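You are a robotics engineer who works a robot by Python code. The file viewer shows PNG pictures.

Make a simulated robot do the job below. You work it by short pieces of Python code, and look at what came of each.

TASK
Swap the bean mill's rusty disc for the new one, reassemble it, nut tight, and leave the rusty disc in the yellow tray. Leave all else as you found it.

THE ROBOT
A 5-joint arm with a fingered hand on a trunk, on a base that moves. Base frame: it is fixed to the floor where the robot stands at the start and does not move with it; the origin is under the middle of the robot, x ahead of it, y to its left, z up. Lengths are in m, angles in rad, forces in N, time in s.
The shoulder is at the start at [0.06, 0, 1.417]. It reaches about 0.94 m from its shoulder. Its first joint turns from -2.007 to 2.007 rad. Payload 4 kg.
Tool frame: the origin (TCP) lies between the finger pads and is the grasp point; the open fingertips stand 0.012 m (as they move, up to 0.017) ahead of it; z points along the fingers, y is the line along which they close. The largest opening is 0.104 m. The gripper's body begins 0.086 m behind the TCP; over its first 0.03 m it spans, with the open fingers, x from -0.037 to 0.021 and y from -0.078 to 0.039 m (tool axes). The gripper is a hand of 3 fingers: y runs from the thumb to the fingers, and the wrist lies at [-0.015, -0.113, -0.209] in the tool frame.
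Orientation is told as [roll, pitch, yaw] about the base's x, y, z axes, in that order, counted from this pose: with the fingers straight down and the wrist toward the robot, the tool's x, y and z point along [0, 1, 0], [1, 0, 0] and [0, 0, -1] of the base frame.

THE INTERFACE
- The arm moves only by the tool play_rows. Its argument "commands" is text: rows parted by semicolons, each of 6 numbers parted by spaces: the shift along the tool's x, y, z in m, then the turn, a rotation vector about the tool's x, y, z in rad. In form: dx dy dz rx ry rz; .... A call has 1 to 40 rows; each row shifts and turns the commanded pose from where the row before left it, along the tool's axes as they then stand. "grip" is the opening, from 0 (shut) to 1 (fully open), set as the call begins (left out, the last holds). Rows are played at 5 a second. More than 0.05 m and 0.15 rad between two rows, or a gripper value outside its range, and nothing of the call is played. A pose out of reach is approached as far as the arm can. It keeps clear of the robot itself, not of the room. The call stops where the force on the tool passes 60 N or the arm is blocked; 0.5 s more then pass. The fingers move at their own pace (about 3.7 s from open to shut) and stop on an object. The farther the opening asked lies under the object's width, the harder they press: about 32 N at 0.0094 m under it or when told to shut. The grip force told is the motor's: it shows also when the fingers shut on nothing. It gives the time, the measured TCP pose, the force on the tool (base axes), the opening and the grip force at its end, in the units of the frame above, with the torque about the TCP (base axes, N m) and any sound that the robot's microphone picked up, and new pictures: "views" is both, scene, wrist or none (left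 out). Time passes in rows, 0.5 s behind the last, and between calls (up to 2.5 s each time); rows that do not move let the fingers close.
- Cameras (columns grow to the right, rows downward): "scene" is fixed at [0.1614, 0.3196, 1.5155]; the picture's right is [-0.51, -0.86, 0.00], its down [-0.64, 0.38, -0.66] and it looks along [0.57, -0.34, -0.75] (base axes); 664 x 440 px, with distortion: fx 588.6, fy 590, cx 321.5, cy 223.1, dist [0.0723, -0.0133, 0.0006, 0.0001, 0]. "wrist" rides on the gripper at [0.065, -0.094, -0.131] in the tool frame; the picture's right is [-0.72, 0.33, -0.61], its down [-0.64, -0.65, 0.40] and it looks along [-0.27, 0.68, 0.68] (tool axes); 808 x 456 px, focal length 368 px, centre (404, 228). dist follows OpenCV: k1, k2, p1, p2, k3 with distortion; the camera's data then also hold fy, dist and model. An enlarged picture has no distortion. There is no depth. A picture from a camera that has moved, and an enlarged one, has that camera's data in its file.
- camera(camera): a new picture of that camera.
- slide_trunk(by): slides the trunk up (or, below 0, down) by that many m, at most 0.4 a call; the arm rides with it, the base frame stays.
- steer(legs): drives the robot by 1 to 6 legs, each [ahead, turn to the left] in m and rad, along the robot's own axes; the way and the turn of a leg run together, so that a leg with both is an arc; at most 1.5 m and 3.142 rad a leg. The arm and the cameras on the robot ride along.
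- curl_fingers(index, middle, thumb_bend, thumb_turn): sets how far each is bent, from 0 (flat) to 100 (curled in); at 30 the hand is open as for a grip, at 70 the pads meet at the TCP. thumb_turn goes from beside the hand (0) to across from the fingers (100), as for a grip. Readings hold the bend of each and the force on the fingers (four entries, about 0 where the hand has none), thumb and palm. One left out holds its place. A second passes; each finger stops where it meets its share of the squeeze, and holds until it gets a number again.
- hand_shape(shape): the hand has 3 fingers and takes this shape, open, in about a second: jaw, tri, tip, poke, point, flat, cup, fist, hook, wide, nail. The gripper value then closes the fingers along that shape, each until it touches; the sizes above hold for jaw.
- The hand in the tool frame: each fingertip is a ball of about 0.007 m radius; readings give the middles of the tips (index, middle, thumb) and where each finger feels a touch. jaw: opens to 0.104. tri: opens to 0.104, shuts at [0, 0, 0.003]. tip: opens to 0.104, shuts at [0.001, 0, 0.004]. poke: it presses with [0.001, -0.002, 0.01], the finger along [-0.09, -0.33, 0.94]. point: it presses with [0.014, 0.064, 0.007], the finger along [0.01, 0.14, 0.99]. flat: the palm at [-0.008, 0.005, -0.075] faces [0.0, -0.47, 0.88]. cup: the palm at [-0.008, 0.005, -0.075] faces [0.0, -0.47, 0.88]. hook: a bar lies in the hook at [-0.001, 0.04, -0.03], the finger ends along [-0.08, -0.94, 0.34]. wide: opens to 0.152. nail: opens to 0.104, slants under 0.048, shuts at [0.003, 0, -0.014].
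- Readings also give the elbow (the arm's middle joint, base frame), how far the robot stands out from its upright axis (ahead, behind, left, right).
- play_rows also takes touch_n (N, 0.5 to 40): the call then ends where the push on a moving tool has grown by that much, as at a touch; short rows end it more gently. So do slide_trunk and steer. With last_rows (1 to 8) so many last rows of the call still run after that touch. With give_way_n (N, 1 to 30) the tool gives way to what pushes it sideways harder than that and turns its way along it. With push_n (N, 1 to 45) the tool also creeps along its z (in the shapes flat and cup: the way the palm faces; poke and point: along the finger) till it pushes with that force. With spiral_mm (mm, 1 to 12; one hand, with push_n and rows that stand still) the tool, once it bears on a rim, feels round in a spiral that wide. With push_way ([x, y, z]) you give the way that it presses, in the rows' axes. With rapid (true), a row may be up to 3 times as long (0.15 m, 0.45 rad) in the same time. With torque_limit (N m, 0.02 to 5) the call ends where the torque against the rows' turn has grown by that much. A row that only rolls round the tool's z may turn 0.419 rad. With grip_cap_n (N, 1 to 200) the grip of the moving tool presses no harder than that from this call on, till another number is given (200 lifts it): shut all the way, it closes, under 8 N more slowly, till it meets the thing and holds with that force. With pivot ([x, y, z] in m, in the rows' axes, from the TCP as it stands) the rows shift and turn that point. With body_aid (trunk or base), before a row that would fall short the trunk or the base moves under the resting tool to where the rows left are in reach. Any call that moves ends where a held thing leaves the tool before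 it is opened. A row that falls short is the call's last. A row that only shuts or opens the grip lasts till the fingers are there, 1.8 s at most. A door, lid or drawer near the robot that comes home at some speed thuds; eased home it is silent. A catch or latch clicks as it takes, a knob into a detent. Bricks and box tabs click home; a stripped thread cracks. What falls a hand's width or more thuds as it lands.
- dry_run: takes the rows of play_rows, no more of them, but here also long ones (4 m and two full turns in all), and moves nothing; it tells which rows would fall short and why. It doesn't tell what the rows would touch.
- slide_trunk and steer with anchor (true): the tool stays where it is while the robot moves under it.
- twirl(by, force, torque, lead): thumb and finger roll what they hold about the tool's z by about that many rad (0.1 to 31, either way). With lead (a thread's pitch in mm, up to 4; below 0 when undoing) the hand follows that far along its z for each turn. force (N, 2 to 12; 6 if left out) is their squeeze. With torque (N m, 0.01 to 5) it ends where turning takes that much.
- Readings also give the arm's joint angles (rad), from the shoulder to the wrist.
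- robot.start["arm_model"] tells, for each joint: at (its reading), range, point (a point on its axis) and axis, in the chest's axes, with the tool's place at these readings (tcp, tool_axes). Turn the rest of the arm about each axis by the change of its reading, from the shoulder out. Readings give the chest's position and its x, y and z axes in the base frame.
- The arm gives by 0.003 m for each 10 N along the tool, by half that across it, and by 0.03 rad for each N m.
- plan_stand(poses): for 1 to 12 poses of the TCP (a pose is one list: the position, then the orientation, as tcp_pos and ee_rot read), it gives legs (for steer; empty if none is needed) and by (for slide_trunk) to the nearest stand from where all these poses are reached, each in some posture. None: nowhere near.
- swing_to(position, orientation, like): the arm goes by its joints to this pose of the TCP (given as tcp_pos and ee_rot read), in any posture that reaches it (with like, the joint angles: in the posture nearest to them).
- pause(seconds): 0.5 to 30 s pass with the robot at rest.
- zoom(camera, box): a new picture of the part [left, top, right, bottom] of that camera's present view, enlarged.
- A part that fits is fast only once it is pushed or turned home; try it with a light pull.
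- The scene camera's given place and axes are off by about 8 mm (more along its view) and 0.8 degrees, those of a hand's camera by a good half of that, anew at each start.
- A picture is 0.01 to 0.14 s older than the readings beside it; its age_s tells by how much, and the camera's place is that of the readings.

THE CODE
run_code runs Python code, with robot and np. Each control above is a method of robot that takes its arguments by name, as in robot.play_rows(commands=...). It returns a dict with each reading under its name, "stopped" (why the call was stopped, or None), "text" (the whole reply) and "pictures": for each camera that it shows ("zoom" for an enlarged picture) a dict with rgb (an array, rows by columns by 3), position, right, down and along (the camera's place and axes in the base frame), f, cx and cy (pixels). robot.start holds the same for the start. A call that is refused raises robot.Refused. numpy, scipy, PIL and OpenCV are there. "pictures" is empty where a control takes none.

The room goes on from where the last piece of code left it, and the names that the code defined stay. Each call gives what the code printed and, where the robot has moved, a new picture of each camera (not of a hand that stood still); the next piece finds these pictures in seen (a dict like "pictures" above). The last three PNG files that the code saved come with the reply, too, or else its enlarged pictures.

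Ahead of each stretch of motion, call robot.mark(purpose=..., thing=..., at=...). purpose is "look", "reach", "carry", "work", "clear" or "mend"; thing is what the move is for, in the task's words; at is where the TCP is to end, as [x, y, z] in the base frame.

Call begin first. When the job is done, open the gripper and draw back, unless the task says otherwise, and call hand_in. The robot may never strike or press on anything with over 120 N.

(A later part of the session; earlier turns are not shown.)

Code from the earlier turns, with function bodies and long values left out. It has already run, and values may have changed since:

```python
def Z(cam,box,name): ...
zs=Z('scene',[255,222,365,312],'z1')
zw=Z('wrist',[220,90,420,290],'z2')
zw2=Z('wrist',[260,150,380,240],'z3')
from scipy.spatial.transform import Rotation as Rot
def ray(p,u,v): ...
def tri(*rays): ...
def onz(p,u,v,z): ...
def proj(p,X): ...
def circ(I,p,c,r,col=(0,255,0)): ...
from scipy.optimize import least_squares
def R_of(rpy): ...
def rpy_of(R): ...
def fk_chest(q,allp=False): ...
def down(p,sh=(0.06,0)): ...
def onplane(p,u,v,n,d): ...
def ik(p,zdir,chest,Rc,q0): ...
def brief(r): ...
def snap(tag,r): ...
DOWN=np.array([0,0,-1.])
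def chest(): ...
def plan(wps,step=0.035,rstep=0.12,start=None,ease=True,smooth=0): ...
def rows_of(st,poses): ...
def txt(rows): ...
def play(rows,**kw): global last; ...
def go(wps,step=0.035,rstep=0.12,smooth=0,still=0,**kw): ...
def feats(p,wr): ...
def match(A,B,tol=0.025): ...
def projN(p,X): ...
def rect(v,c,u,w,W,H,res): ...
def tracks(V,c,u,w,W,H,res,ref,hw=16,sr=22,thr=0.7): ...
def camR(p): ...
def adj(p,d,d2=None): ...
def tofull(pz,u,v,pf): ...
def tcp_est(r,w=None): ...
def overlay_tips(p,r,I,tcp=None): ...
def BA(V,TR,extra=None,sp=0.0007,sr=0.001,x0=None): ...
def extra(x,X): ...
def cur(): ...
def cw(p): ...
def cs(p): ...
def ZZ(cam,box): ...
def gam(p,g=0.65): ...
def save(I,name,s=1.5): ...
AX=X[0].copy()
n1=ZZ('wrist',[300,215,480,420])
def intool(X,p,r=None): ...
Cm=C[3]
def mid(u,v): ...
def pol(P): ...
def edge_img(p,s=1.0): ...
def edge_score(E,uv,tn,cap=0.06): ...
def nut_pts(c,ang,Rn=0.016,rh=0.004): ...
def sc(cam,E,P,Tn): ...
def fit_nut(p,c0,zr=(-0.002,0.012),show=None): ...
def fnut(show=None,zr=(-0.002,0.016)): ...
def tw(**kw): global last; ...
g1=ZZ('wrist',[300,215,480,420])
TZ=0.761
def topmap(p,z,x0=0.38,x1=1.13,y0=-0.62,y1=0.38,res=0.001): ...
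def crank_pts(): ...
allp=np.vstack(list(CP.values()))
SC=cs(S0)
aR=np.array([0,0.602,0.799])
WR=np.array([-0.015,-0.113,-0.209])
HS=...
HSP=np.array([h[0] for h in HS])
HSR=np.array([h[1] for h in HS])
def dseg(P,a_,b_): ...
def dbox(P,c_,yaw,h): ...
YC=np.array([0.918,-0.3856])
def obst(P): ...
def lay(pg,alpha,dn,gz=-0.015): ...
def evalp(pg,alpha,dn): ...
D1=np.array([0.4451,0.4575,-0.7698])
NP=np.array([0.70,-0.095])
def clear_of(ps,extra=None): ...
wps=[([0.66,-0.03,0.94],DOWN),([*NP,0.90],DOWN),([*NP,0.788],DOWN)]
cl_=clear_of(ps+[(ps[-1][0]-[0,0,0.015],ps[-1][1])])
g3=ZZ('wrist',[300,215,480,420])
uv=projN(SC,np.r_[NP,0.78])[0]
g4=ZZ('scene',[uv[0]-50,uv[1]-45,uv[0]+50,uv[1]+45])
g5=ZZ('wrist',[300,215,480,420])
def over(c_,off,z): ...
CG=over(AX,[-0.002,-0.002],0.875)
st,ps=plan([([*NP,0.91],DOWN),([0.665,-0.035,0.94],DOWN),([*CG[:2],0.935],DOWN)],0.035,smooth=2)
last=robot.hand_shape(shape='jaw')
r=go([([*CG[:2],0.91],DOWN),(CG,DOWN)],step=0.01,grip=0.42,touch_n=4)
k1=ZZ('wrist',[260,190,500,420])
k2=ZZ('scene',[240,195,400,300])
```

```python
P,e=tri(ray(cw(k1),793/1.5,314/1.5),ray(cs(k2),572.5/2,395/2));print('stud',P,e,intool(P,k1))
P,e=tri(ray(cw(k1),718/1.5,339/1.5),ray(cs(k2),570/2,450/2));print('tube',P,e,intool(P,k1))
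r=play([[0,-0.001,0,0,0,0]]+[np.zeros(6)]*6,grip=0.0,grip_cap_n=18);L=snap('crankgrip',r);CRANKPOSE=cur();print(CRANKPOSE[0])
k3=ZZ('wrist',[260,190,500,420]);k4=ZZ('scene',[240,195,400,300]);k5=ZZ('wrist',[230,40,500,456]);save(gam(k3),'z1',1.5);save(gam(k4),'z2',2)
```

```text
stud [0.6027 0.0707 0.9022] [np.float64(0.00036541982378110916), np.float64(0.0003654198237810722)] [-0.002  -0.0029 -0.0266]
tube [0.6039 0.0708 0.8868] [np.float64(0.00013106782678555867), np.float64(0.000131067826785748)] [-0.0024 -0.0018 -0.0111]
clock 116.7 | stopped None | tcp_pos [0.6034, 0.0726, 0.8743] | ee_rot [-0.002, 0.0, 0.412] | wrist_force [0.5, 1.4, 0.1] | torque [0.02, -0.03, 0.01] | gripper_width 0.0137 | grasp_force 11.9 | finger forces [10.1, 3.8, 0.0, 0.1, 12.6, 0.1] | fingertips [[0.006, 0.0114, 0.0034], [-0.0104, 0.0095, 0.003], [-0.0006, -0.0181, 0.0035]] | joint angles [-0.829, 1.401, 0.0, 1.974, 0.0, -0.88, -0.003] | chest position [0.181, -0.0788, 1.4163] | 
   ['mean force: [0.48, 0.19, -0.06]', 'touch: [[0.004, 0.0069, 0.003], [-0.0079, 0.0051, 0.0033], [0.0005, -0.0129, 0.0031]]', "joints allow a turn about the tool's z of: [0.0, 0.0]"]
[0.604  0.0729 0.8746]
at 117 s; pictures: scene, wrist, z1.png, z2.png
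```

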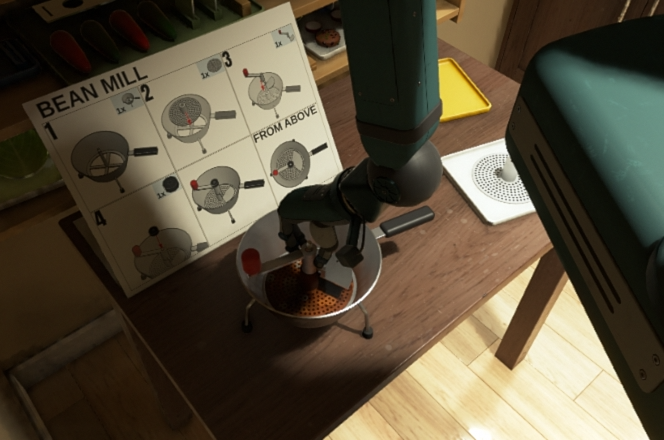

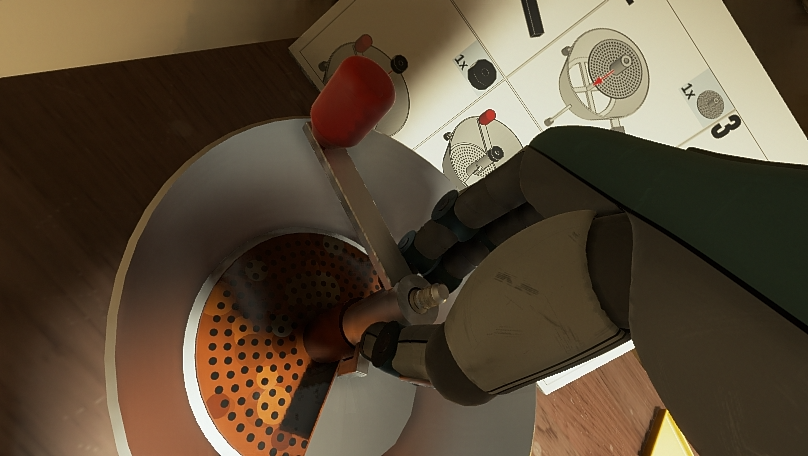

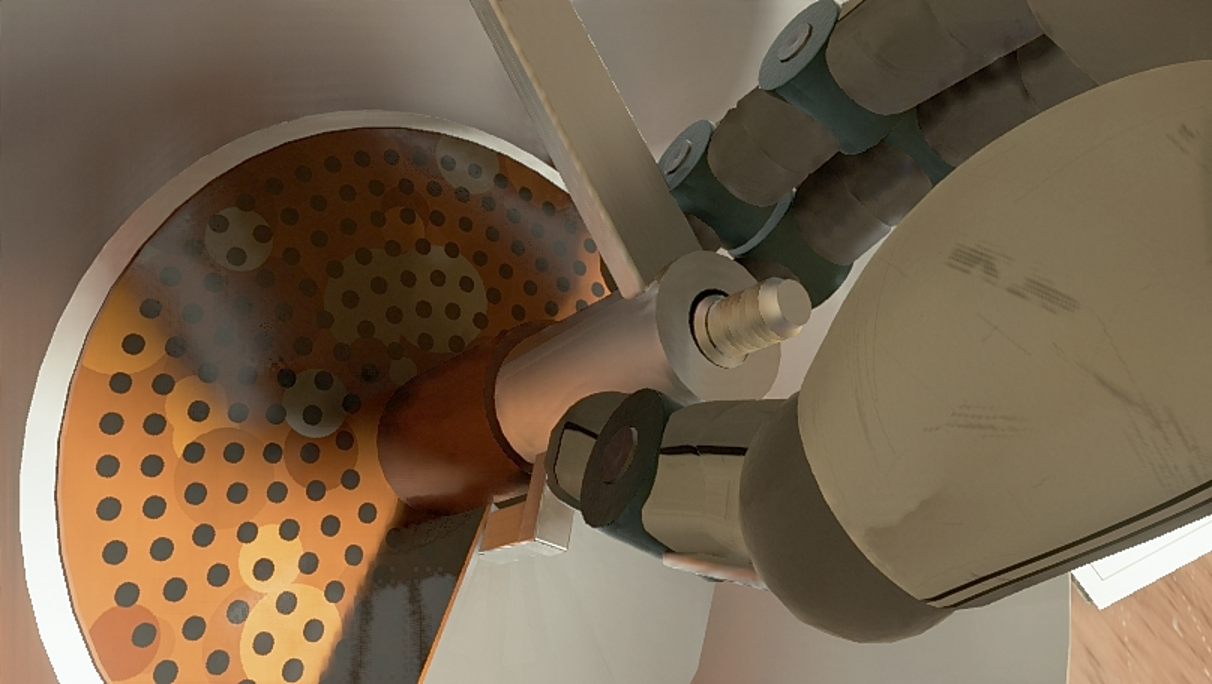

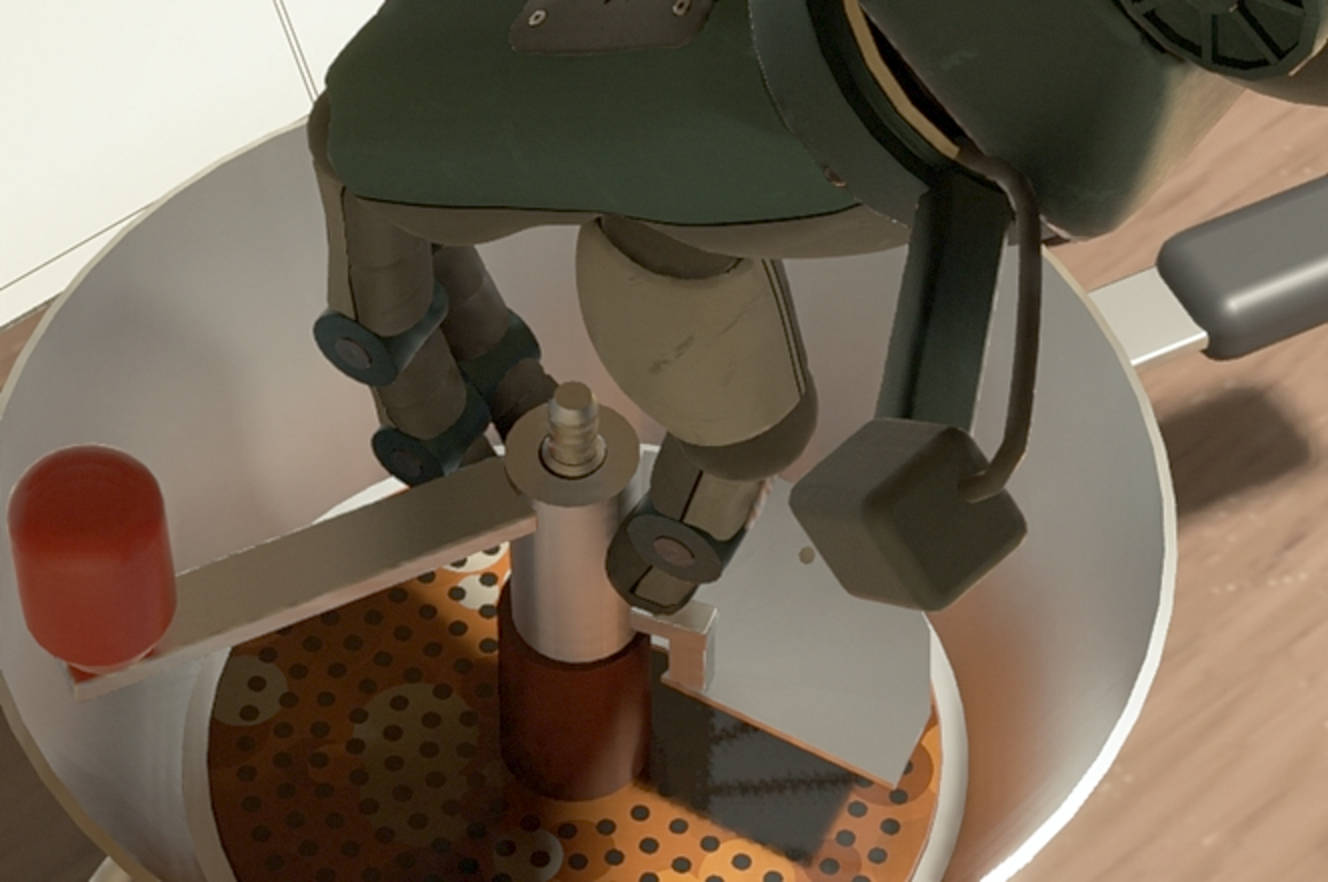

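```python
p0=CRANKPOSE[0]
robot.mark(purpose='carry',thing='crank',at=[float(p0[0]),float(p0[1]),0.975])
st,ps=plan([([*p0[:2],0.975],DOWN)],0.005)
r=play([np.zeros(6)]*2+rows_of(st,ps),grip=0.0,grip_cap_n=26,touch_n=6);L=snap('crankup',r);print(cur()[0])
k6=ZZ('wrist',[230,40,500,456]);k7=ZZ('scene',[215,165,375,280]);k8=ZZ('wrist',[260,190,500,420]);save(gam(k5),'z3',1.5);save(gam(k6),'z1',2);save(gam(k7),'z2',2)
```

```text
clock 122.5 | stopped None | tcp_pos [0.6035, 0.0726, 0.9755] | ee_rot [-0.001, -0.002, 0.41] | wrist_force [-0.6, -0.1, -1.0] | torque [-0.02, -0.03, 0.03] | gripper_width 0.0087 | grasp_force 25.8 | finger forces [23.0, 7.5, 0.0, 0.0, 22.8, 0.1] | fingertips [[0.0059, 0.0131, 0.0048], [-0.0112, 0.0067, 0.0033], [0.0, -0.0162, 0.0019]] | joint angles [-0.831, 1.093, 0.0, 2.225, 0.0, -0.824, 0.002] | chest position [0.1809, -0.0788, 1.4163] | 
   ['touch: [[0.0053, 0.0105, 0.0035], [-0.0068, 0.0043, 0.0073], [0.001, -0.0114, 0.0032]]', "joints allow a turn about the tool's z of: [0.0, 0.0]"]
[0.603  0.073  0.9751]
at 122 s; pictures: scene, wrist, z3.png, z1.png, z2.png
```

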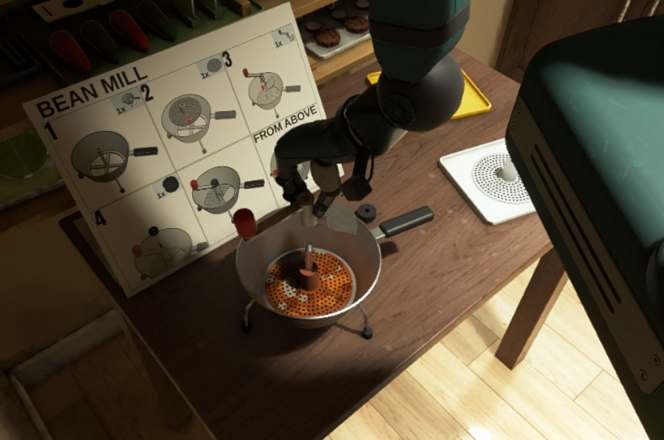

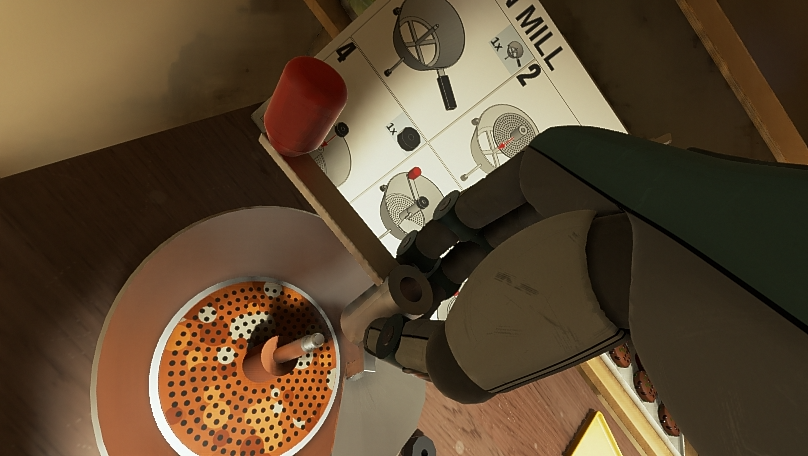

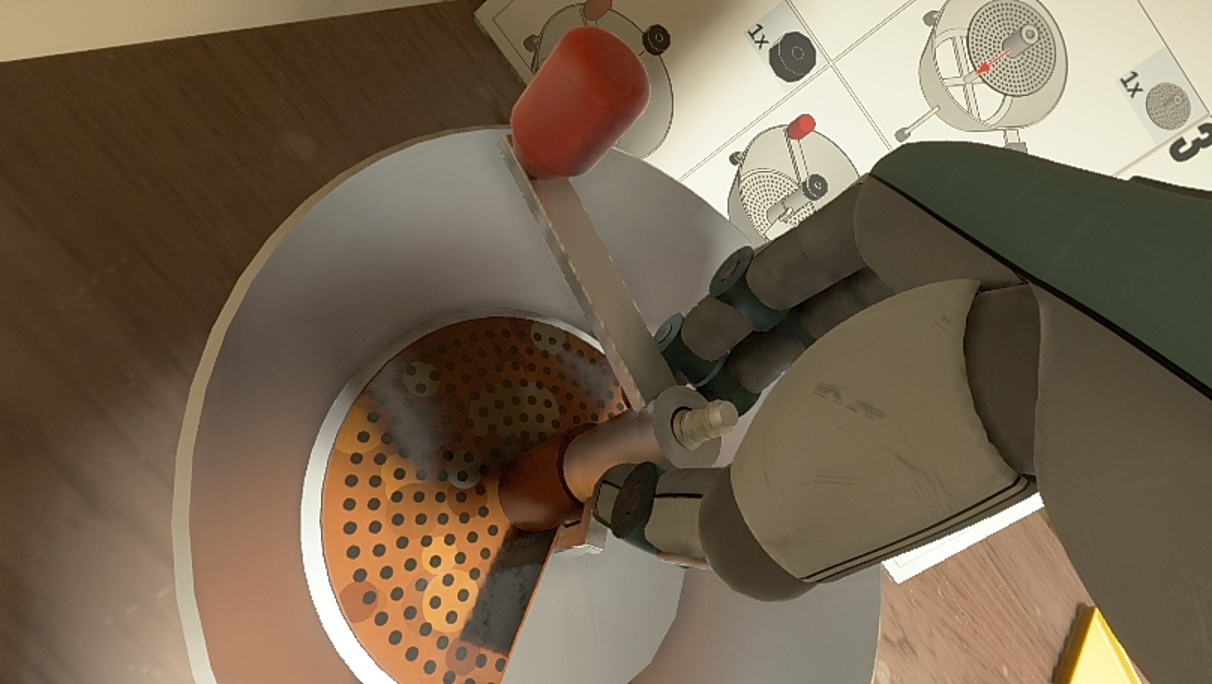

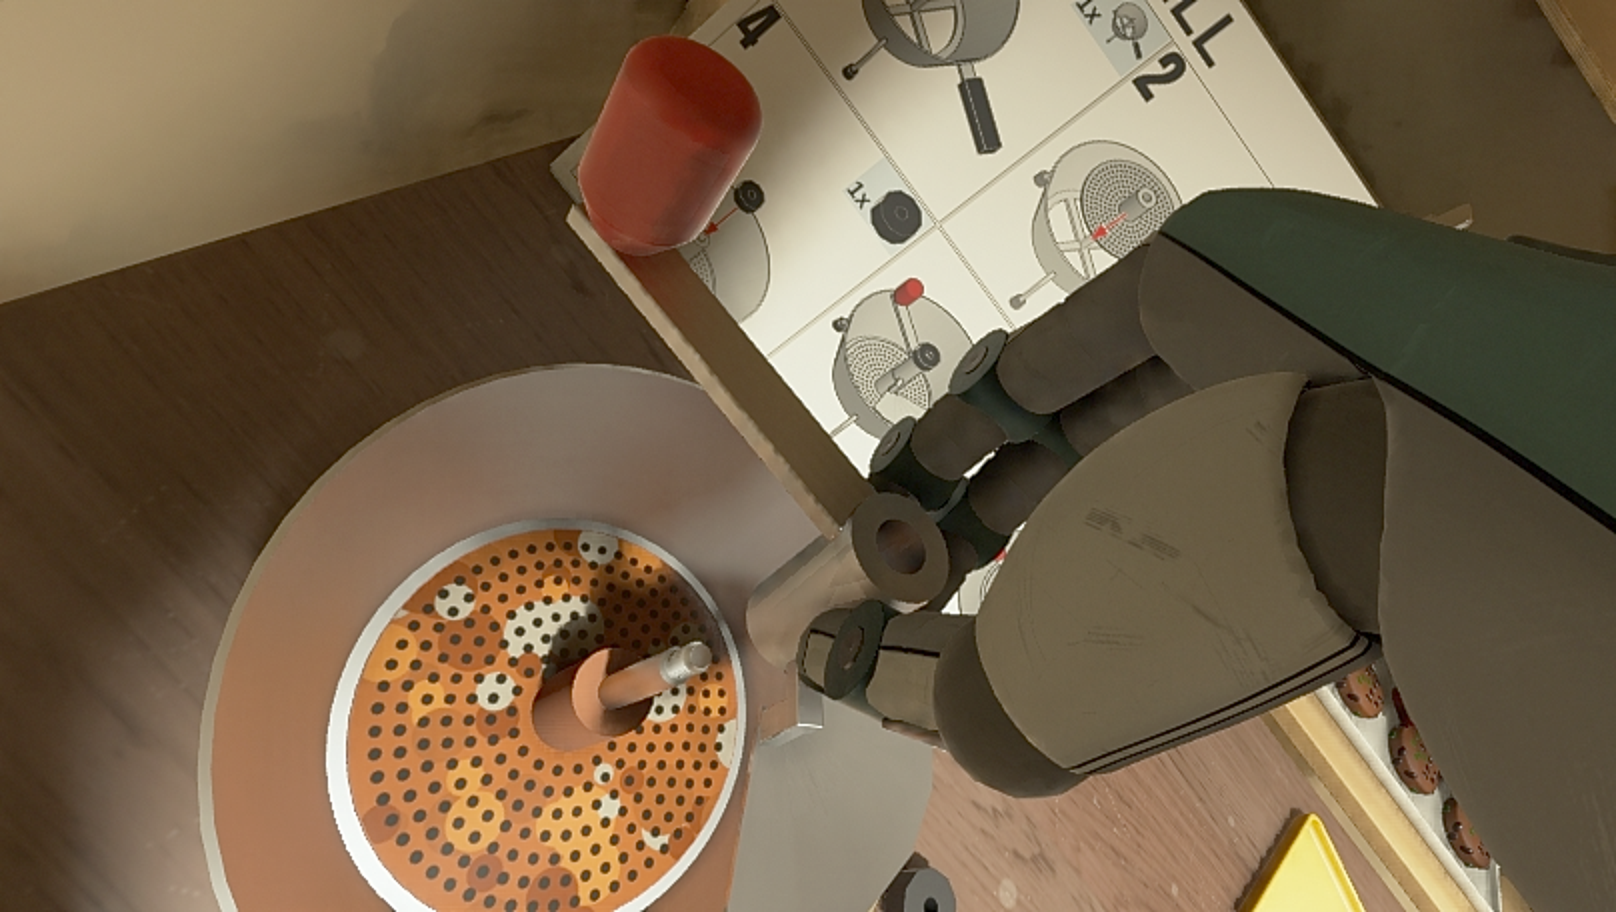

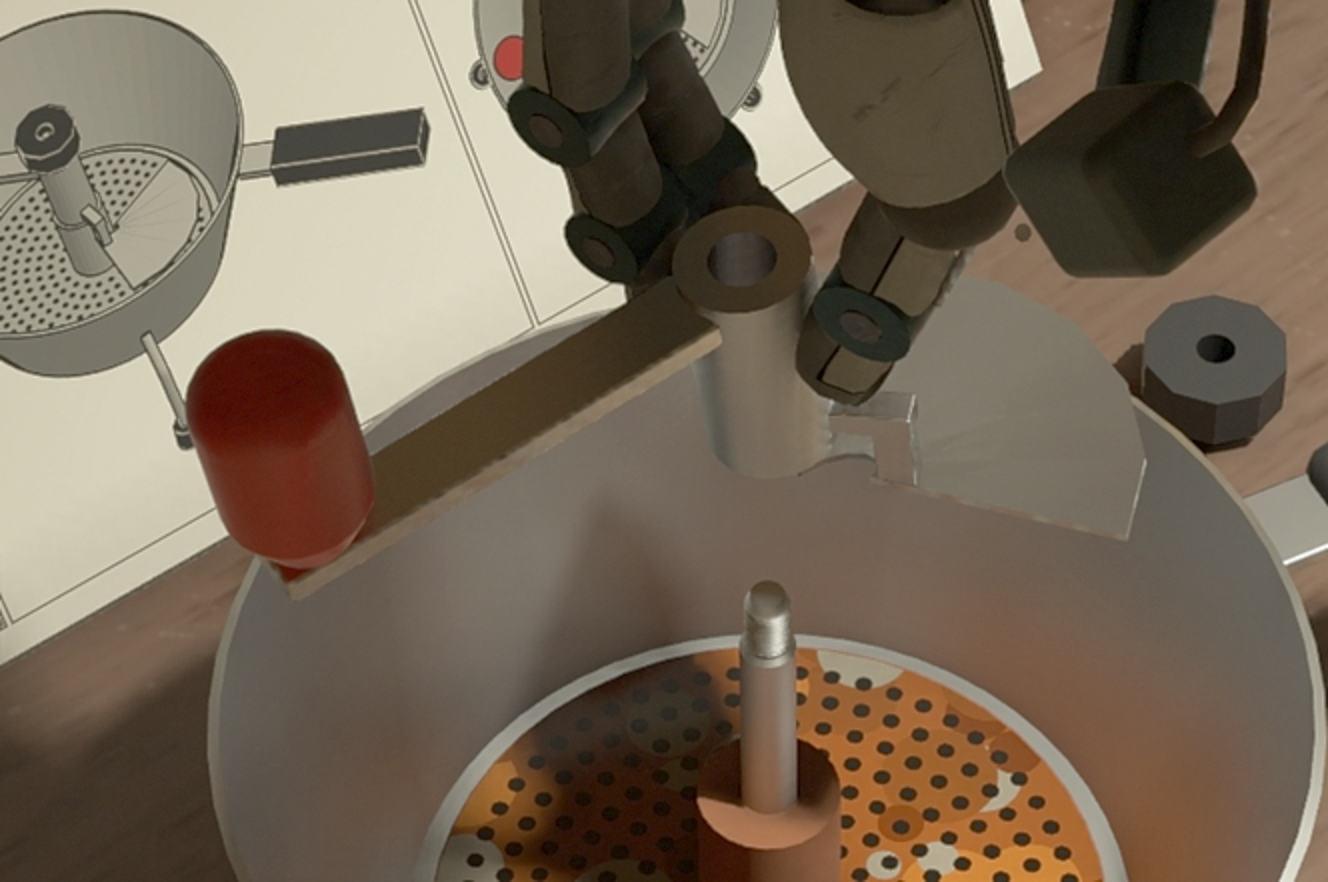

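```python
def U(p,s,**k): return [(p,nm,np.array(v)/s) for nm,v in k.items()]
obsA=U(cs(k4),2,top=(572,453),end=(74,682),hiOut=(897,781),hiIn=(662,674),root=(535,512),brN=(707,632),brF=(718,606))+U(cw(k5),1.5,end=(505,135))+U(cw(k3),1.5,top=(717,331),hiIn=(489,507),brN=(537,540),brF=(566,550),root=(644,286))
obsB=U(cs(k7),2,top=(742,259),end=(292,584),hiOut=(1129,535),hiIn=(870,479),brN=(911,421),brF=(917,395),root=(718,327))+U(cw(k6),2,top=(900,547),end=(574,205),root=(843,527),brN=(798,723),brF=(822,728))
obs0=U(cs(zs),2,end=(76,558),hiOut=(1044,641),hiIn=(761,524),root=(610,341),brN=(812,471),brF=(825,440))+U(cw(zw),1,end=(275,104))+U(cw(zw2),2,root=(832,332),brN=(808,724),brF=(846,735),hiIn=(698,786))+U(cw(n1),2,loOut=(800,625),hiIn=(470,684),brN=(521,736),brF=(563,744))+U(Cm,3,hiOut=(447,926+90),loOut=(770,738+90),end=(340,234+90))+U(cs(k2),2,top=(570,450))+U(cw(k1),1.5,top=(718,339))+U(cw(g1),1.5,top=(424,388))
def model(m):
    pr=lambda r_,a_,z:np.array([r_*np.cos(a_),r_*np.sin(a_),z])
    return dict(top=np.zeros(3),end=np.array([m[0],m[1],m[2]]),root=np.array([m[3],m[1],m[2]]),hiOut=pr(m[4],m[5],m[6]),hiIn=pr(m[7],m[5],m[6]),loOut=pr(m[4],m[8],m[9]),brN=pr(m[10],m[11],m[12]),brF=pr(m[10],m[13],m[12]))
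def rres(obs,MP,t,R):
    o=[]
    for p,nm,uv in obs:
        q,z=projN(p,t+R@MP[nm]);o+=list((q-uv)*z/p['f']*1000)
    return np.array(o)
m0=[0.087,0.007,-0.001,0.009,0.06,2.2,-0.05,0.016,4.08,-0.07,0.025,2.25,-0.033,2.5]
def f(x):
    MP=model(x[:14]);return np.concatenate([rres(o,MP,x[14+6*i:17+6*i],Rot.from_rotvec(x[17+6*i:20+6*i]).as_matrix()) for i,o in enumerate((obs0,obsA,obsB))]+[Rot.from_rotvec(x[23:26]).as_matrix()[:2,2]*50])
s=least_squares(f,np.r_[m0,[0.602,0.071,0.888,0,0,1.5]*2,[0.602,0.071,0.988,0,0,1.5]],x_scale='jac');MP=model(s.x[:14]);print(s.x[:14],np.sqrt(np.mean(s.fun**2)))
for i in range(3): print(s.x[14+6*i:17+6*i],Rot.from_rotvec(s.x[17+6*i:20+6*i]).as_euler('xyz',degrees=True))
mm=s.x[:14].copy()
tC=s.x[26:29];RC=Rot.from_rotvec(s.x[29:32]).as_matrix()
Rt=R_of(last['ee_rot']);tTC=intool(tC,k6);RTC=Rt.T@RC;print(tTC,RTC)
```

```text
[ 0.0871  0.007  -0.002   0.0098  0.06    2.1869 -0.0504  0.0159  4.1022
 -0.0743  0.0236  2.2439 -0.0342  2.4724] 0.37744578595505573
[0.6021 0.0716 0.8888] [ 0.348   1.4602 86.6386]
[0.6019 0.0715 0.8893] [ 0.2253  1.0225 84.2642]
[0.6011 0.0767 0.9888] [ 2.104   6.9932 94.4271]
[ 0.0045 -0.0002 -0.0135] [[ 0.9382  0.3306  0.102 ]
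 [ 0.324  -0.943   0.0764]
 [ 0.1215 -0.0387 -0.9918]]
at 122 s; pictures: none, as the robot has not moved
```

```python
def crank_pts():
    P={}
    a_=np.radians(np.linspace(125,235,7));zz=np.linspace(-0.0504,-0.0743,7)
    P['pad']=np.vstack([np.c_[r_*np.cos(a_),r_*np.sin(a_),zz-0.0015] for r_ in (0.016,0.038,0.06)])
    P['arm']=np.array([[x,y,z] for x in (0.01,0.05,0.087) for y in (-0.007,0.007) for z in (-0.007,-0.002)])
    t=np.linspace(0,2*np.pi,16,endpoint=False)
    P['knob']=np.vstack([np.c_[0.08+0.0125*np.cos(t),0.0125*np.sin(t),0*t+z] for z in (0.003,0.033)])
    P['tube']=np.vstack([np.c_[0.011*np.cos(t),0.011*np.sin(t),0*t+z] for z in (-0.04,0)])
    return P
CP=crank_pts();allp=np.vstack(list(CP.values()))
Bp,Cp_,Dp=CP['pad'][6],CP['pad'][14],np.array([0.087,0.007,-0.007])
D1=np.cross(Cp_-Bp,Dp-Bp);D1/=np.linalg.norm(D1);D1*=-np.sign(D1[2]);print(D1,np.sort(allp@D1)[-8:])
_obst=obst
nBd=np.array([-0.8536,-0.1368,0.5026]);uBd=np.array([-0.158,0.987,0]);vBd=np.cross(uBd,nBd);vBd*=np.sign(vBd[2])
def obst(P):
    o=_obst(P);q=P-[0.803,-0.115,0.761];u=q@uBd;v=q@vBd
    o['board']=np.minimum(o['board'],np.sqrt((q@nBd)**2+(u-np.clip(u,0,0.42))**2+(v-np.clip(v,0,0.33))**2))
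    o['post']=dseg(P,[*AX[:2],0.81],[*AX[:2],0.9])-0.005
    return o
def lay2(pg,tTC,RTC,dn,dz=0):
    dt=RTC@dn;Pt=allp@RTC.T+tTC;hgt=(Pt@dt).max()
    er=aR-(aR@dt)*dt;er/=np.linalg.norm(er);el=np.cross(-dt,er)
    sh=chest()[0]+chest()[1]@[0.06,0,0];d=np.array(pg)-sh[:2]
    az=np.arctan2(d[1],d[0])-np.arcsin((-WR@el)/np.linalg.norm(d))
    R=Rot.from_euler('z',az).as_matrix()@np.array([er,el,-dt]);return np.r_[pg,TZ+hgt+dz],R,Pt
for pg in ([0.80,-0.23],[0.80,-0.24],[0.805,-0.235],[0.80,-0.25]):
    pL,RL,Pt=lay2(pg,tTC,RTC,D1);print(pg,pL,rpy_of(RL),clear_of([(pL+[0,0,dz],RL) for dz in np.arange(0,0.1,0.01)],Pt))
PG=[0.802,-0.24];pL,RL,Pt=lay2(PG,tTC,RTC,D1)
st,ps=plan([([0.66,-0.06,0.975],DOWN*0.75+RL[:,2]*0.25),([*PG,0.93],RL[:,2]),(pL+[0,0,0.02],RL[:,2])],0.025,rstep=0.1,smooth=2.5)
cl_=clear_of(ps,Pt);print(len(ps),cl_,rpy_of(ps[-1][1]));d=robot.dry_run(commands=txt(rows_of(st,ps)));print(d['text'])
assert min(cl_.values())>0.011 and 'every row' in d['text']
robot.mark(purpose='carry',thing='crank',at=list(map(float,pL)))
r=play(rows_of(st,ps));L=snap('crankover',r);print(cur()[0])
k9=ZZ('wrist',[230,40,500,456]);uv=projN(SC,pL)[0];k10=ZZ('scene',[uv[0]-70,uv[1]-45,uv[0]+60,uv[1]+45]);save(gam(k9),'z1',2);save(gam(k10),'z2',2)
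```

```text
[ 0.4453  0.4725 -0.7606] [0.0416 0.0425 0.0436 0.0444 0.0445 0.0474 0.0474 0.0474]
[0.8, -0.23] [ 0.8  -0.23  0.8 ] [-0.5609 -0.3677  0.2765] {'handle': 0.019, 'bowl': 0.081, 'white': 0.039, 'hub': 0.141, 'yellow': 0.05, 'board': 0.079, 'post': 0.184, 'chandle': 0.193, 'cbowl': 0.172, 'cwhite': 0.01, 'chub': 0.125, 'cyellow': 0.006, 'cboard': 0.016, 'cpost': 0.275}
[0.8, -0.24] [ 0.8  -0.24  0.8 ] [-0.5609 -0.3677  0.2596] {'handle': 0.024, 'bowl': 0.089, 'white': 0.031, 'hub': 0.134, 'yellow': 0.044, 'board': 0.089, 'post': 0.192, 'chandle': 0.196, 'cbowl': 0.181, 'cwhite': 0.006, 'chub': 0.12, 'cyellow': 0.005, 'cboard': 0.024, 'cpost': 0.284}
[0.805, -0.235] [ 0.805 -0.235  0.8  ] [-0.5609 -0.3677  0.2699] {'handle': 0.026, 'bowl': 0.086, 'white': 0.037, 'hub': 0.14, 'yellow': 0.045, 'board': 0.083, 'post': 0.189, 'chandle': 0.199, 'cbowl': 0.18, 'cwhite': 0.012, 'chub': 0.127, 'cyellow': 0.001, 'cboard': 0.018, 'cpost': 0.283}
[0.8, -0.25] [ 0.8  -0.25  0.8 ] [-0.5609 -0.3677  0.2429] {'handle': 0.029, 'bowl': 0.096, 'white': 0.023, 'hub': 0.127, 'yellow': 0.04, 'board': 0.097, 'post': 0.199, 'chandle': 0.199, 'cbowl': 0.189, 'cwhite': 0.007, 'chub': 0.114, 'cyellow': 0.003, 'cboard': 0.033, 'cpost': 0.292}
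22 {'handle': 0.026, 'bowl': 0.089, 'white': 0.042, 'hub': 0.139, 'yellow': 0.06, 'board': 0.092, 'post': 0.066, 'chandle': 0.057, 'cbowl': 0.042, 'cwhite': 0.011, 'chub': 0.122, 'cyellow': 0.018, 'cboard': 0.029, 'cpost': 0.02} [-0.5609 -0.3677  0.2603]
every row is in reach
fingertips at the last pose, as now bent (base frame): [[0.815, -0.234, 0.818], [0.809, -0.249, 0.826], [0.787, -0.245, 0.813]]
Traceback (most recent call last):
  File "code32", line 32, in <module>
    assert min(cl_.values())>0.011 and 'every row' in d['text']
           ^^^^^^^^^^^^^^^^^^^^^^^^^^^^^^^^^^^^^^^^^^^^^^^^^^^^
AssertionError
at 122 s; pictures: scene, wrist
```

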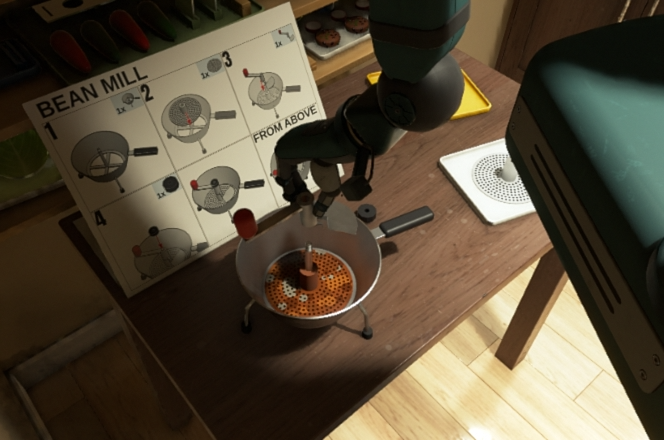

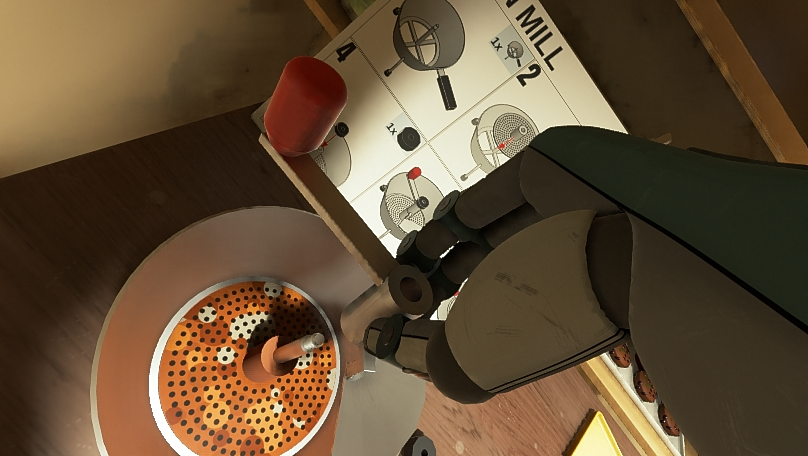

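```python
PG=[0.799,-0.229];pL,RL,Pt=lay2(PG,tTC,RTC,D1)
st,ps=plan([([0.66,-0.06,0.975],DOWN*0.75+RL[:,2]*0.25),([*PG,0.93],RL[:,2]),(pL+[0,0,0.02],RL[:,2])],0.025,rstep=0.1,smooth=2.5)
cl_=clear_of(ps,Pt);print(len(ps),cl_,rpy_of(ps[-1][1]))
assert min(cl_.values())>=0.011
robot.mark(purpose='carry',thing='crank',at=list(map(float,pL)))
r=play(rows_of(st,ps));L=snap('crankover',r);print(cur()[0])
k9=ZZ('wrist',[230,40,500,456]);uv=projN(SC,pL)[0];k10=ZZ('scene',[uv[0]-70,uv[1]-45,uv[0]+60,uv[1]+45]);save(gam(k9),'z1',2);save(gam(k10),'z2',2)
```

```text
22 {'handle': 0.018, 'bowl': 0.08, 'white': 0.048, 'hub': 0.145, 'yellow': 0.066, 'board': 0.082, 'post': 0.066, 'chandle': 0.057, 'cbowl': 0.042, 'cwhite': 0.012, 'chub': 0.125, 'cyellow': 0.022, 'cboard': 0.023, 'cpost': 0.02} [-0.5609 -0.3677  0.2777]
clock 127.2 | stopped None | tcp_pos [0.7983, -0.2291, 0.8213] | ee_rot [-0.555, -0.37, 0.273] | wrist_force [-0.3, 0.3, -1.0] | torque [-0.04, 0.05, 0.01] | gripper_width 0.0084 | grasp_force 25.7 | finger forces [23.7, 3.2, 0.0, 0.0, 24.0, 0.0] | fingertips [[0.0063, 0.0124, 0.0041], [-0.0112, 0.0067, 0.0033], [-0.001, -0.0156, 0.0012]] | joint angles [-0.211, 1.794, 0.0, 1.297, 0.0, -1.094, -0.571] | chest position [0.181, -0.0791, 1.4163] | 
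   ['touch: [[0.0051, 0.0094, 0.0036], [-0.0066, 0.0036, 0.0051], [0.0016, -0.011, 0.0036]]', "joints allow a turn about the tool's z of: [0.0, 0.0]"]
[ 0.7984 -0.229   0.8211]
at 127 s; pictures: scene, wrist, z1.png, z2.png
```

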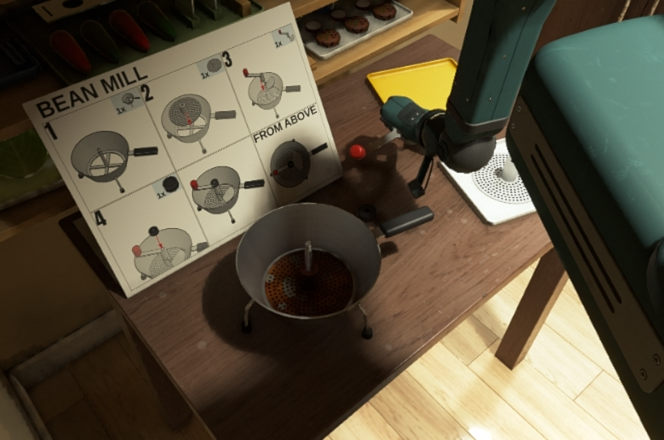

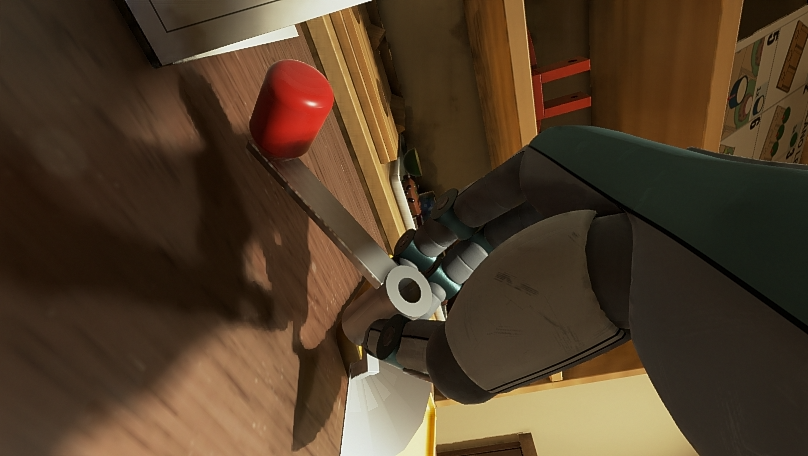

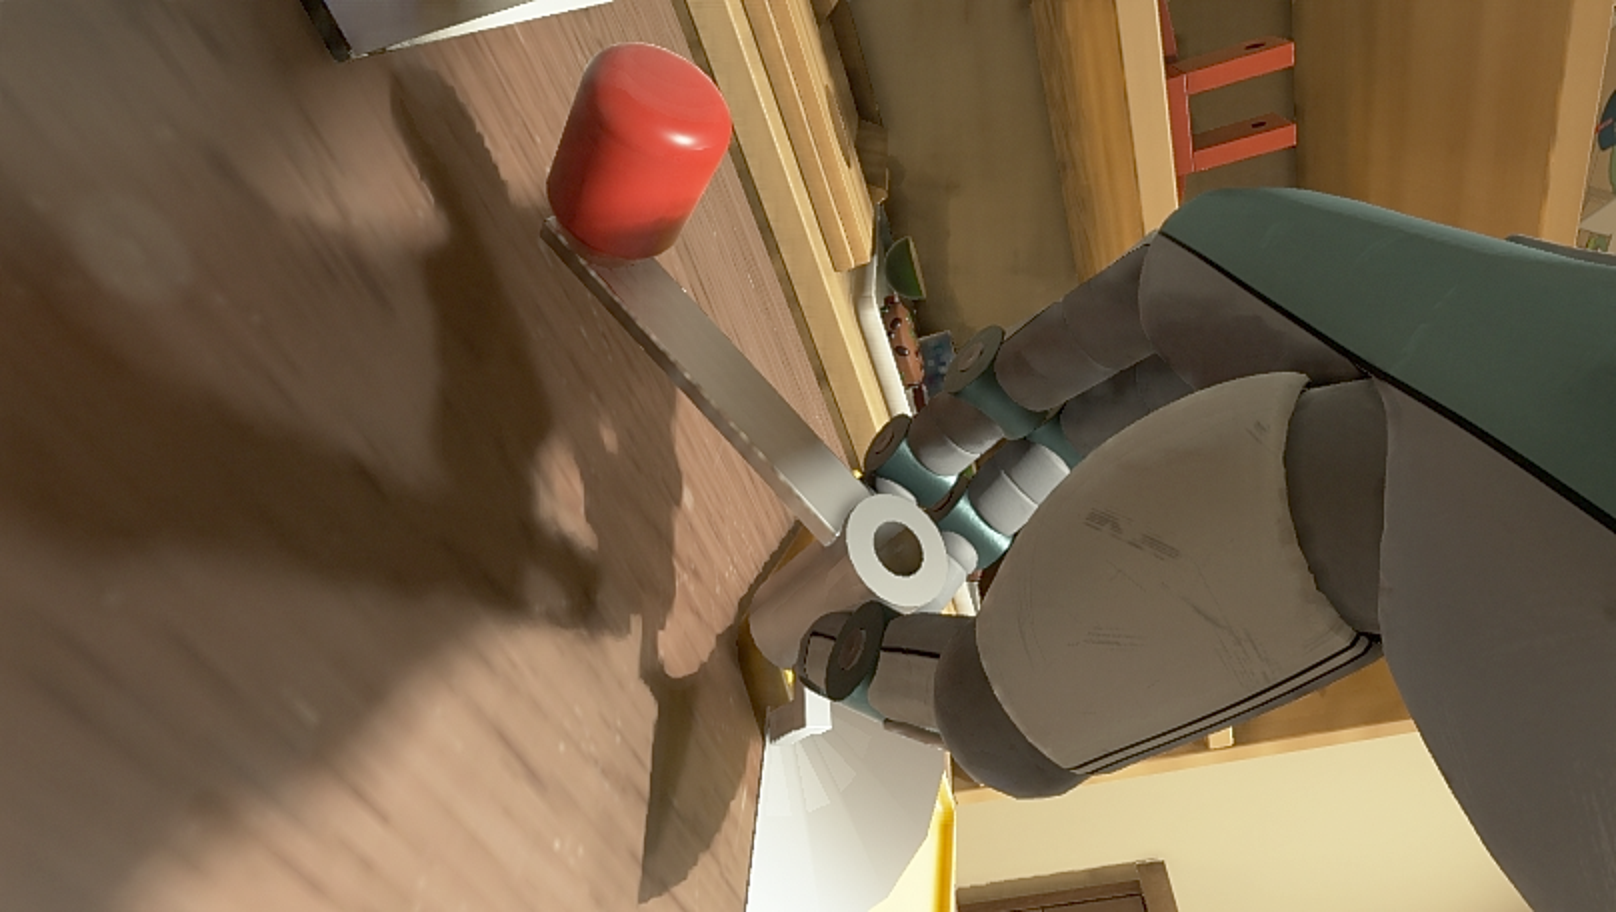

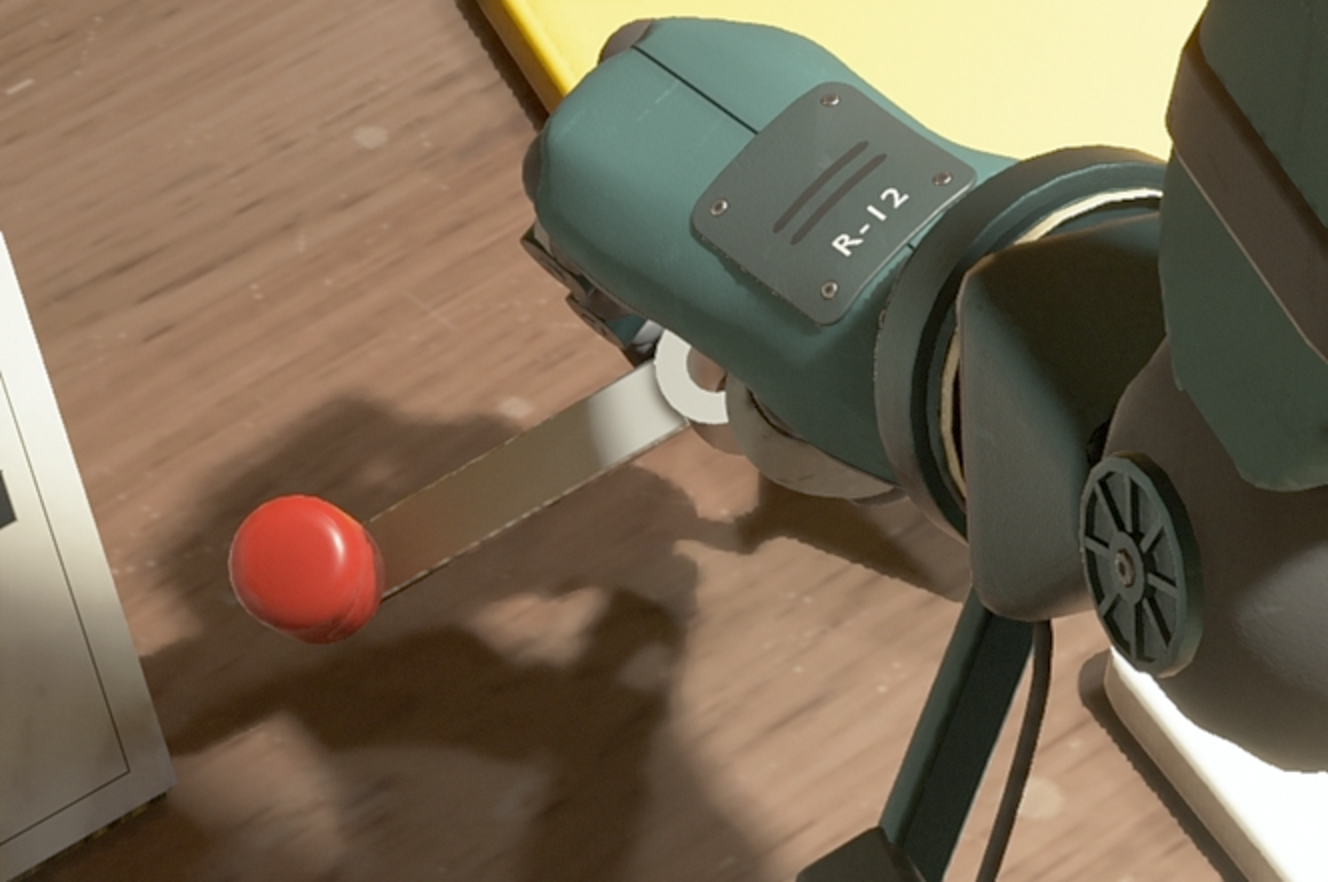

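```python
def fitpose(obs,t0,R0c):
    s=least_squares(lambda x:rres(obs,MP,t0+x[:3]*1e-3,Rot.from_rotvec(x[3:]*0.02).as_matrix()@R0c),np.zeros(6));print('rms',np.sqrt(np.mean(s.fun**2)).round(2),s.x.round(2))
    return t0+s.x[:3]*1e-3,Rot.from_rotvec(s.x[3:]*0.02).as_matrix()@R0c
p,R=cur()
tC,RC=fitpose(U(cw(k9),2,top=(898,549),end=(551,217),root=(840,535),brN=(806,727),brF=(831,729),hiIn=(767,708))+U(cs(k10),2,top=(714,362),root=(690,420)),p+R@tTC,R@RTC)
tTC=intool(tC,k9);RTC=R.T@RC;print(tTC,RTC,[(tC+RC@v)[2]-TZ for v in (Bp,Cp_,Dp)])
pL,RL,Pt=lay2(PG,tTC,RTC,D1);print(pL,rpy_of(RL),clear_of([(pL,RL)],Pt))
st,ps=plan([(pL+[0,0,0.006],RL[:,2]),(pL-[0,0,0.003],RL[:,2])],0.002)
r=play(rows_of(st,ps),touch_n=2.5);print(cur()[0])
k11=ZZ('wrist',[230,40,500,456]);uv=projN(SC,pL)[0];KB=[uv[0]-70,uv[1]-45,uv[0]+60,uv[1]+45];k12=ZZ('scene',KB);save(gam(k11),'z1',2);save(gam(k12),'z2',2)
```

```text
rms 0.37 [-0.05 -0.13  0.48 -2.18  0.14  1.89]
[ 0.0045 -0.     -0.0139] [[ 0.9501  0.2835  0.1299]
 [ 0.2783 -0.9588  0.0565]
 [ 0.1406 -0.0176 -0.9899]] [np.float64(0.023401524220294845), np.float64(0.023775311507896135), np.float64(0.018967558056395384)]
[ 0.799  -0.229   0.7992] [-0.5163 -0.3813  0.239 ] {'handle': 0.022, 'bowl': 0.079, 'white': 0.04, 'hub': 0.142, 'yellow': 0.05, 'board': 0.08, 'post': 0.182, 'chandle': 0.202, 'cbowl': 0.17, 'cwhite': 0.01, 'chub': 0.126, 'cyellow': 0.006, 'cboard': 0.016, 'cpost': 0.274}
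clock 130.3 | stopped stopped in row 13: the force on the tool changed by as much as was asked; the commanded pose now lies on the row's line, as far along as the tool got | tcp_pos [0.7989, -0.2297, 0.8008] | ee_rot [-0.522, -0.384, 0.244] | wrist_force [1.2, 0.3, -0.3] | torque [-0.03, 0.0, -0.02] | gripper_width 0.008 | grasp_force 26.3 | finger forces [24.4, 2.6, 0.0, 0.0, 24.0, 0.0] | fingertips [[0.0063, 0.0124, 0.0041], [-0.0112, 0.0069, 0.0044], [-0.0001, -0.0157, 0.0015]] | joint angles [-0.208, 1.862, 0.0, 1.201, 0.0, -1.063, -0.532] | chest position [0.1807, -0.079, 1.4163] | 
   ['touch: [[0.006, 0.0089, 0.0045], [-0.007, 0.0037, 0.0043], [0.0014, -0.0123, 0.0022]]', "joints allow a turn about the tool's z of: [0.0, 0.0]", "stopped in row 13: the force on the tool changed by as much as was asked; the commanded pose now lies on the row's line, as far along as the tool got"]
[ 0.7991 -0.2292  0.8008]
at 130 s; pictures: scene, wrist, z1.png, z2.png
```

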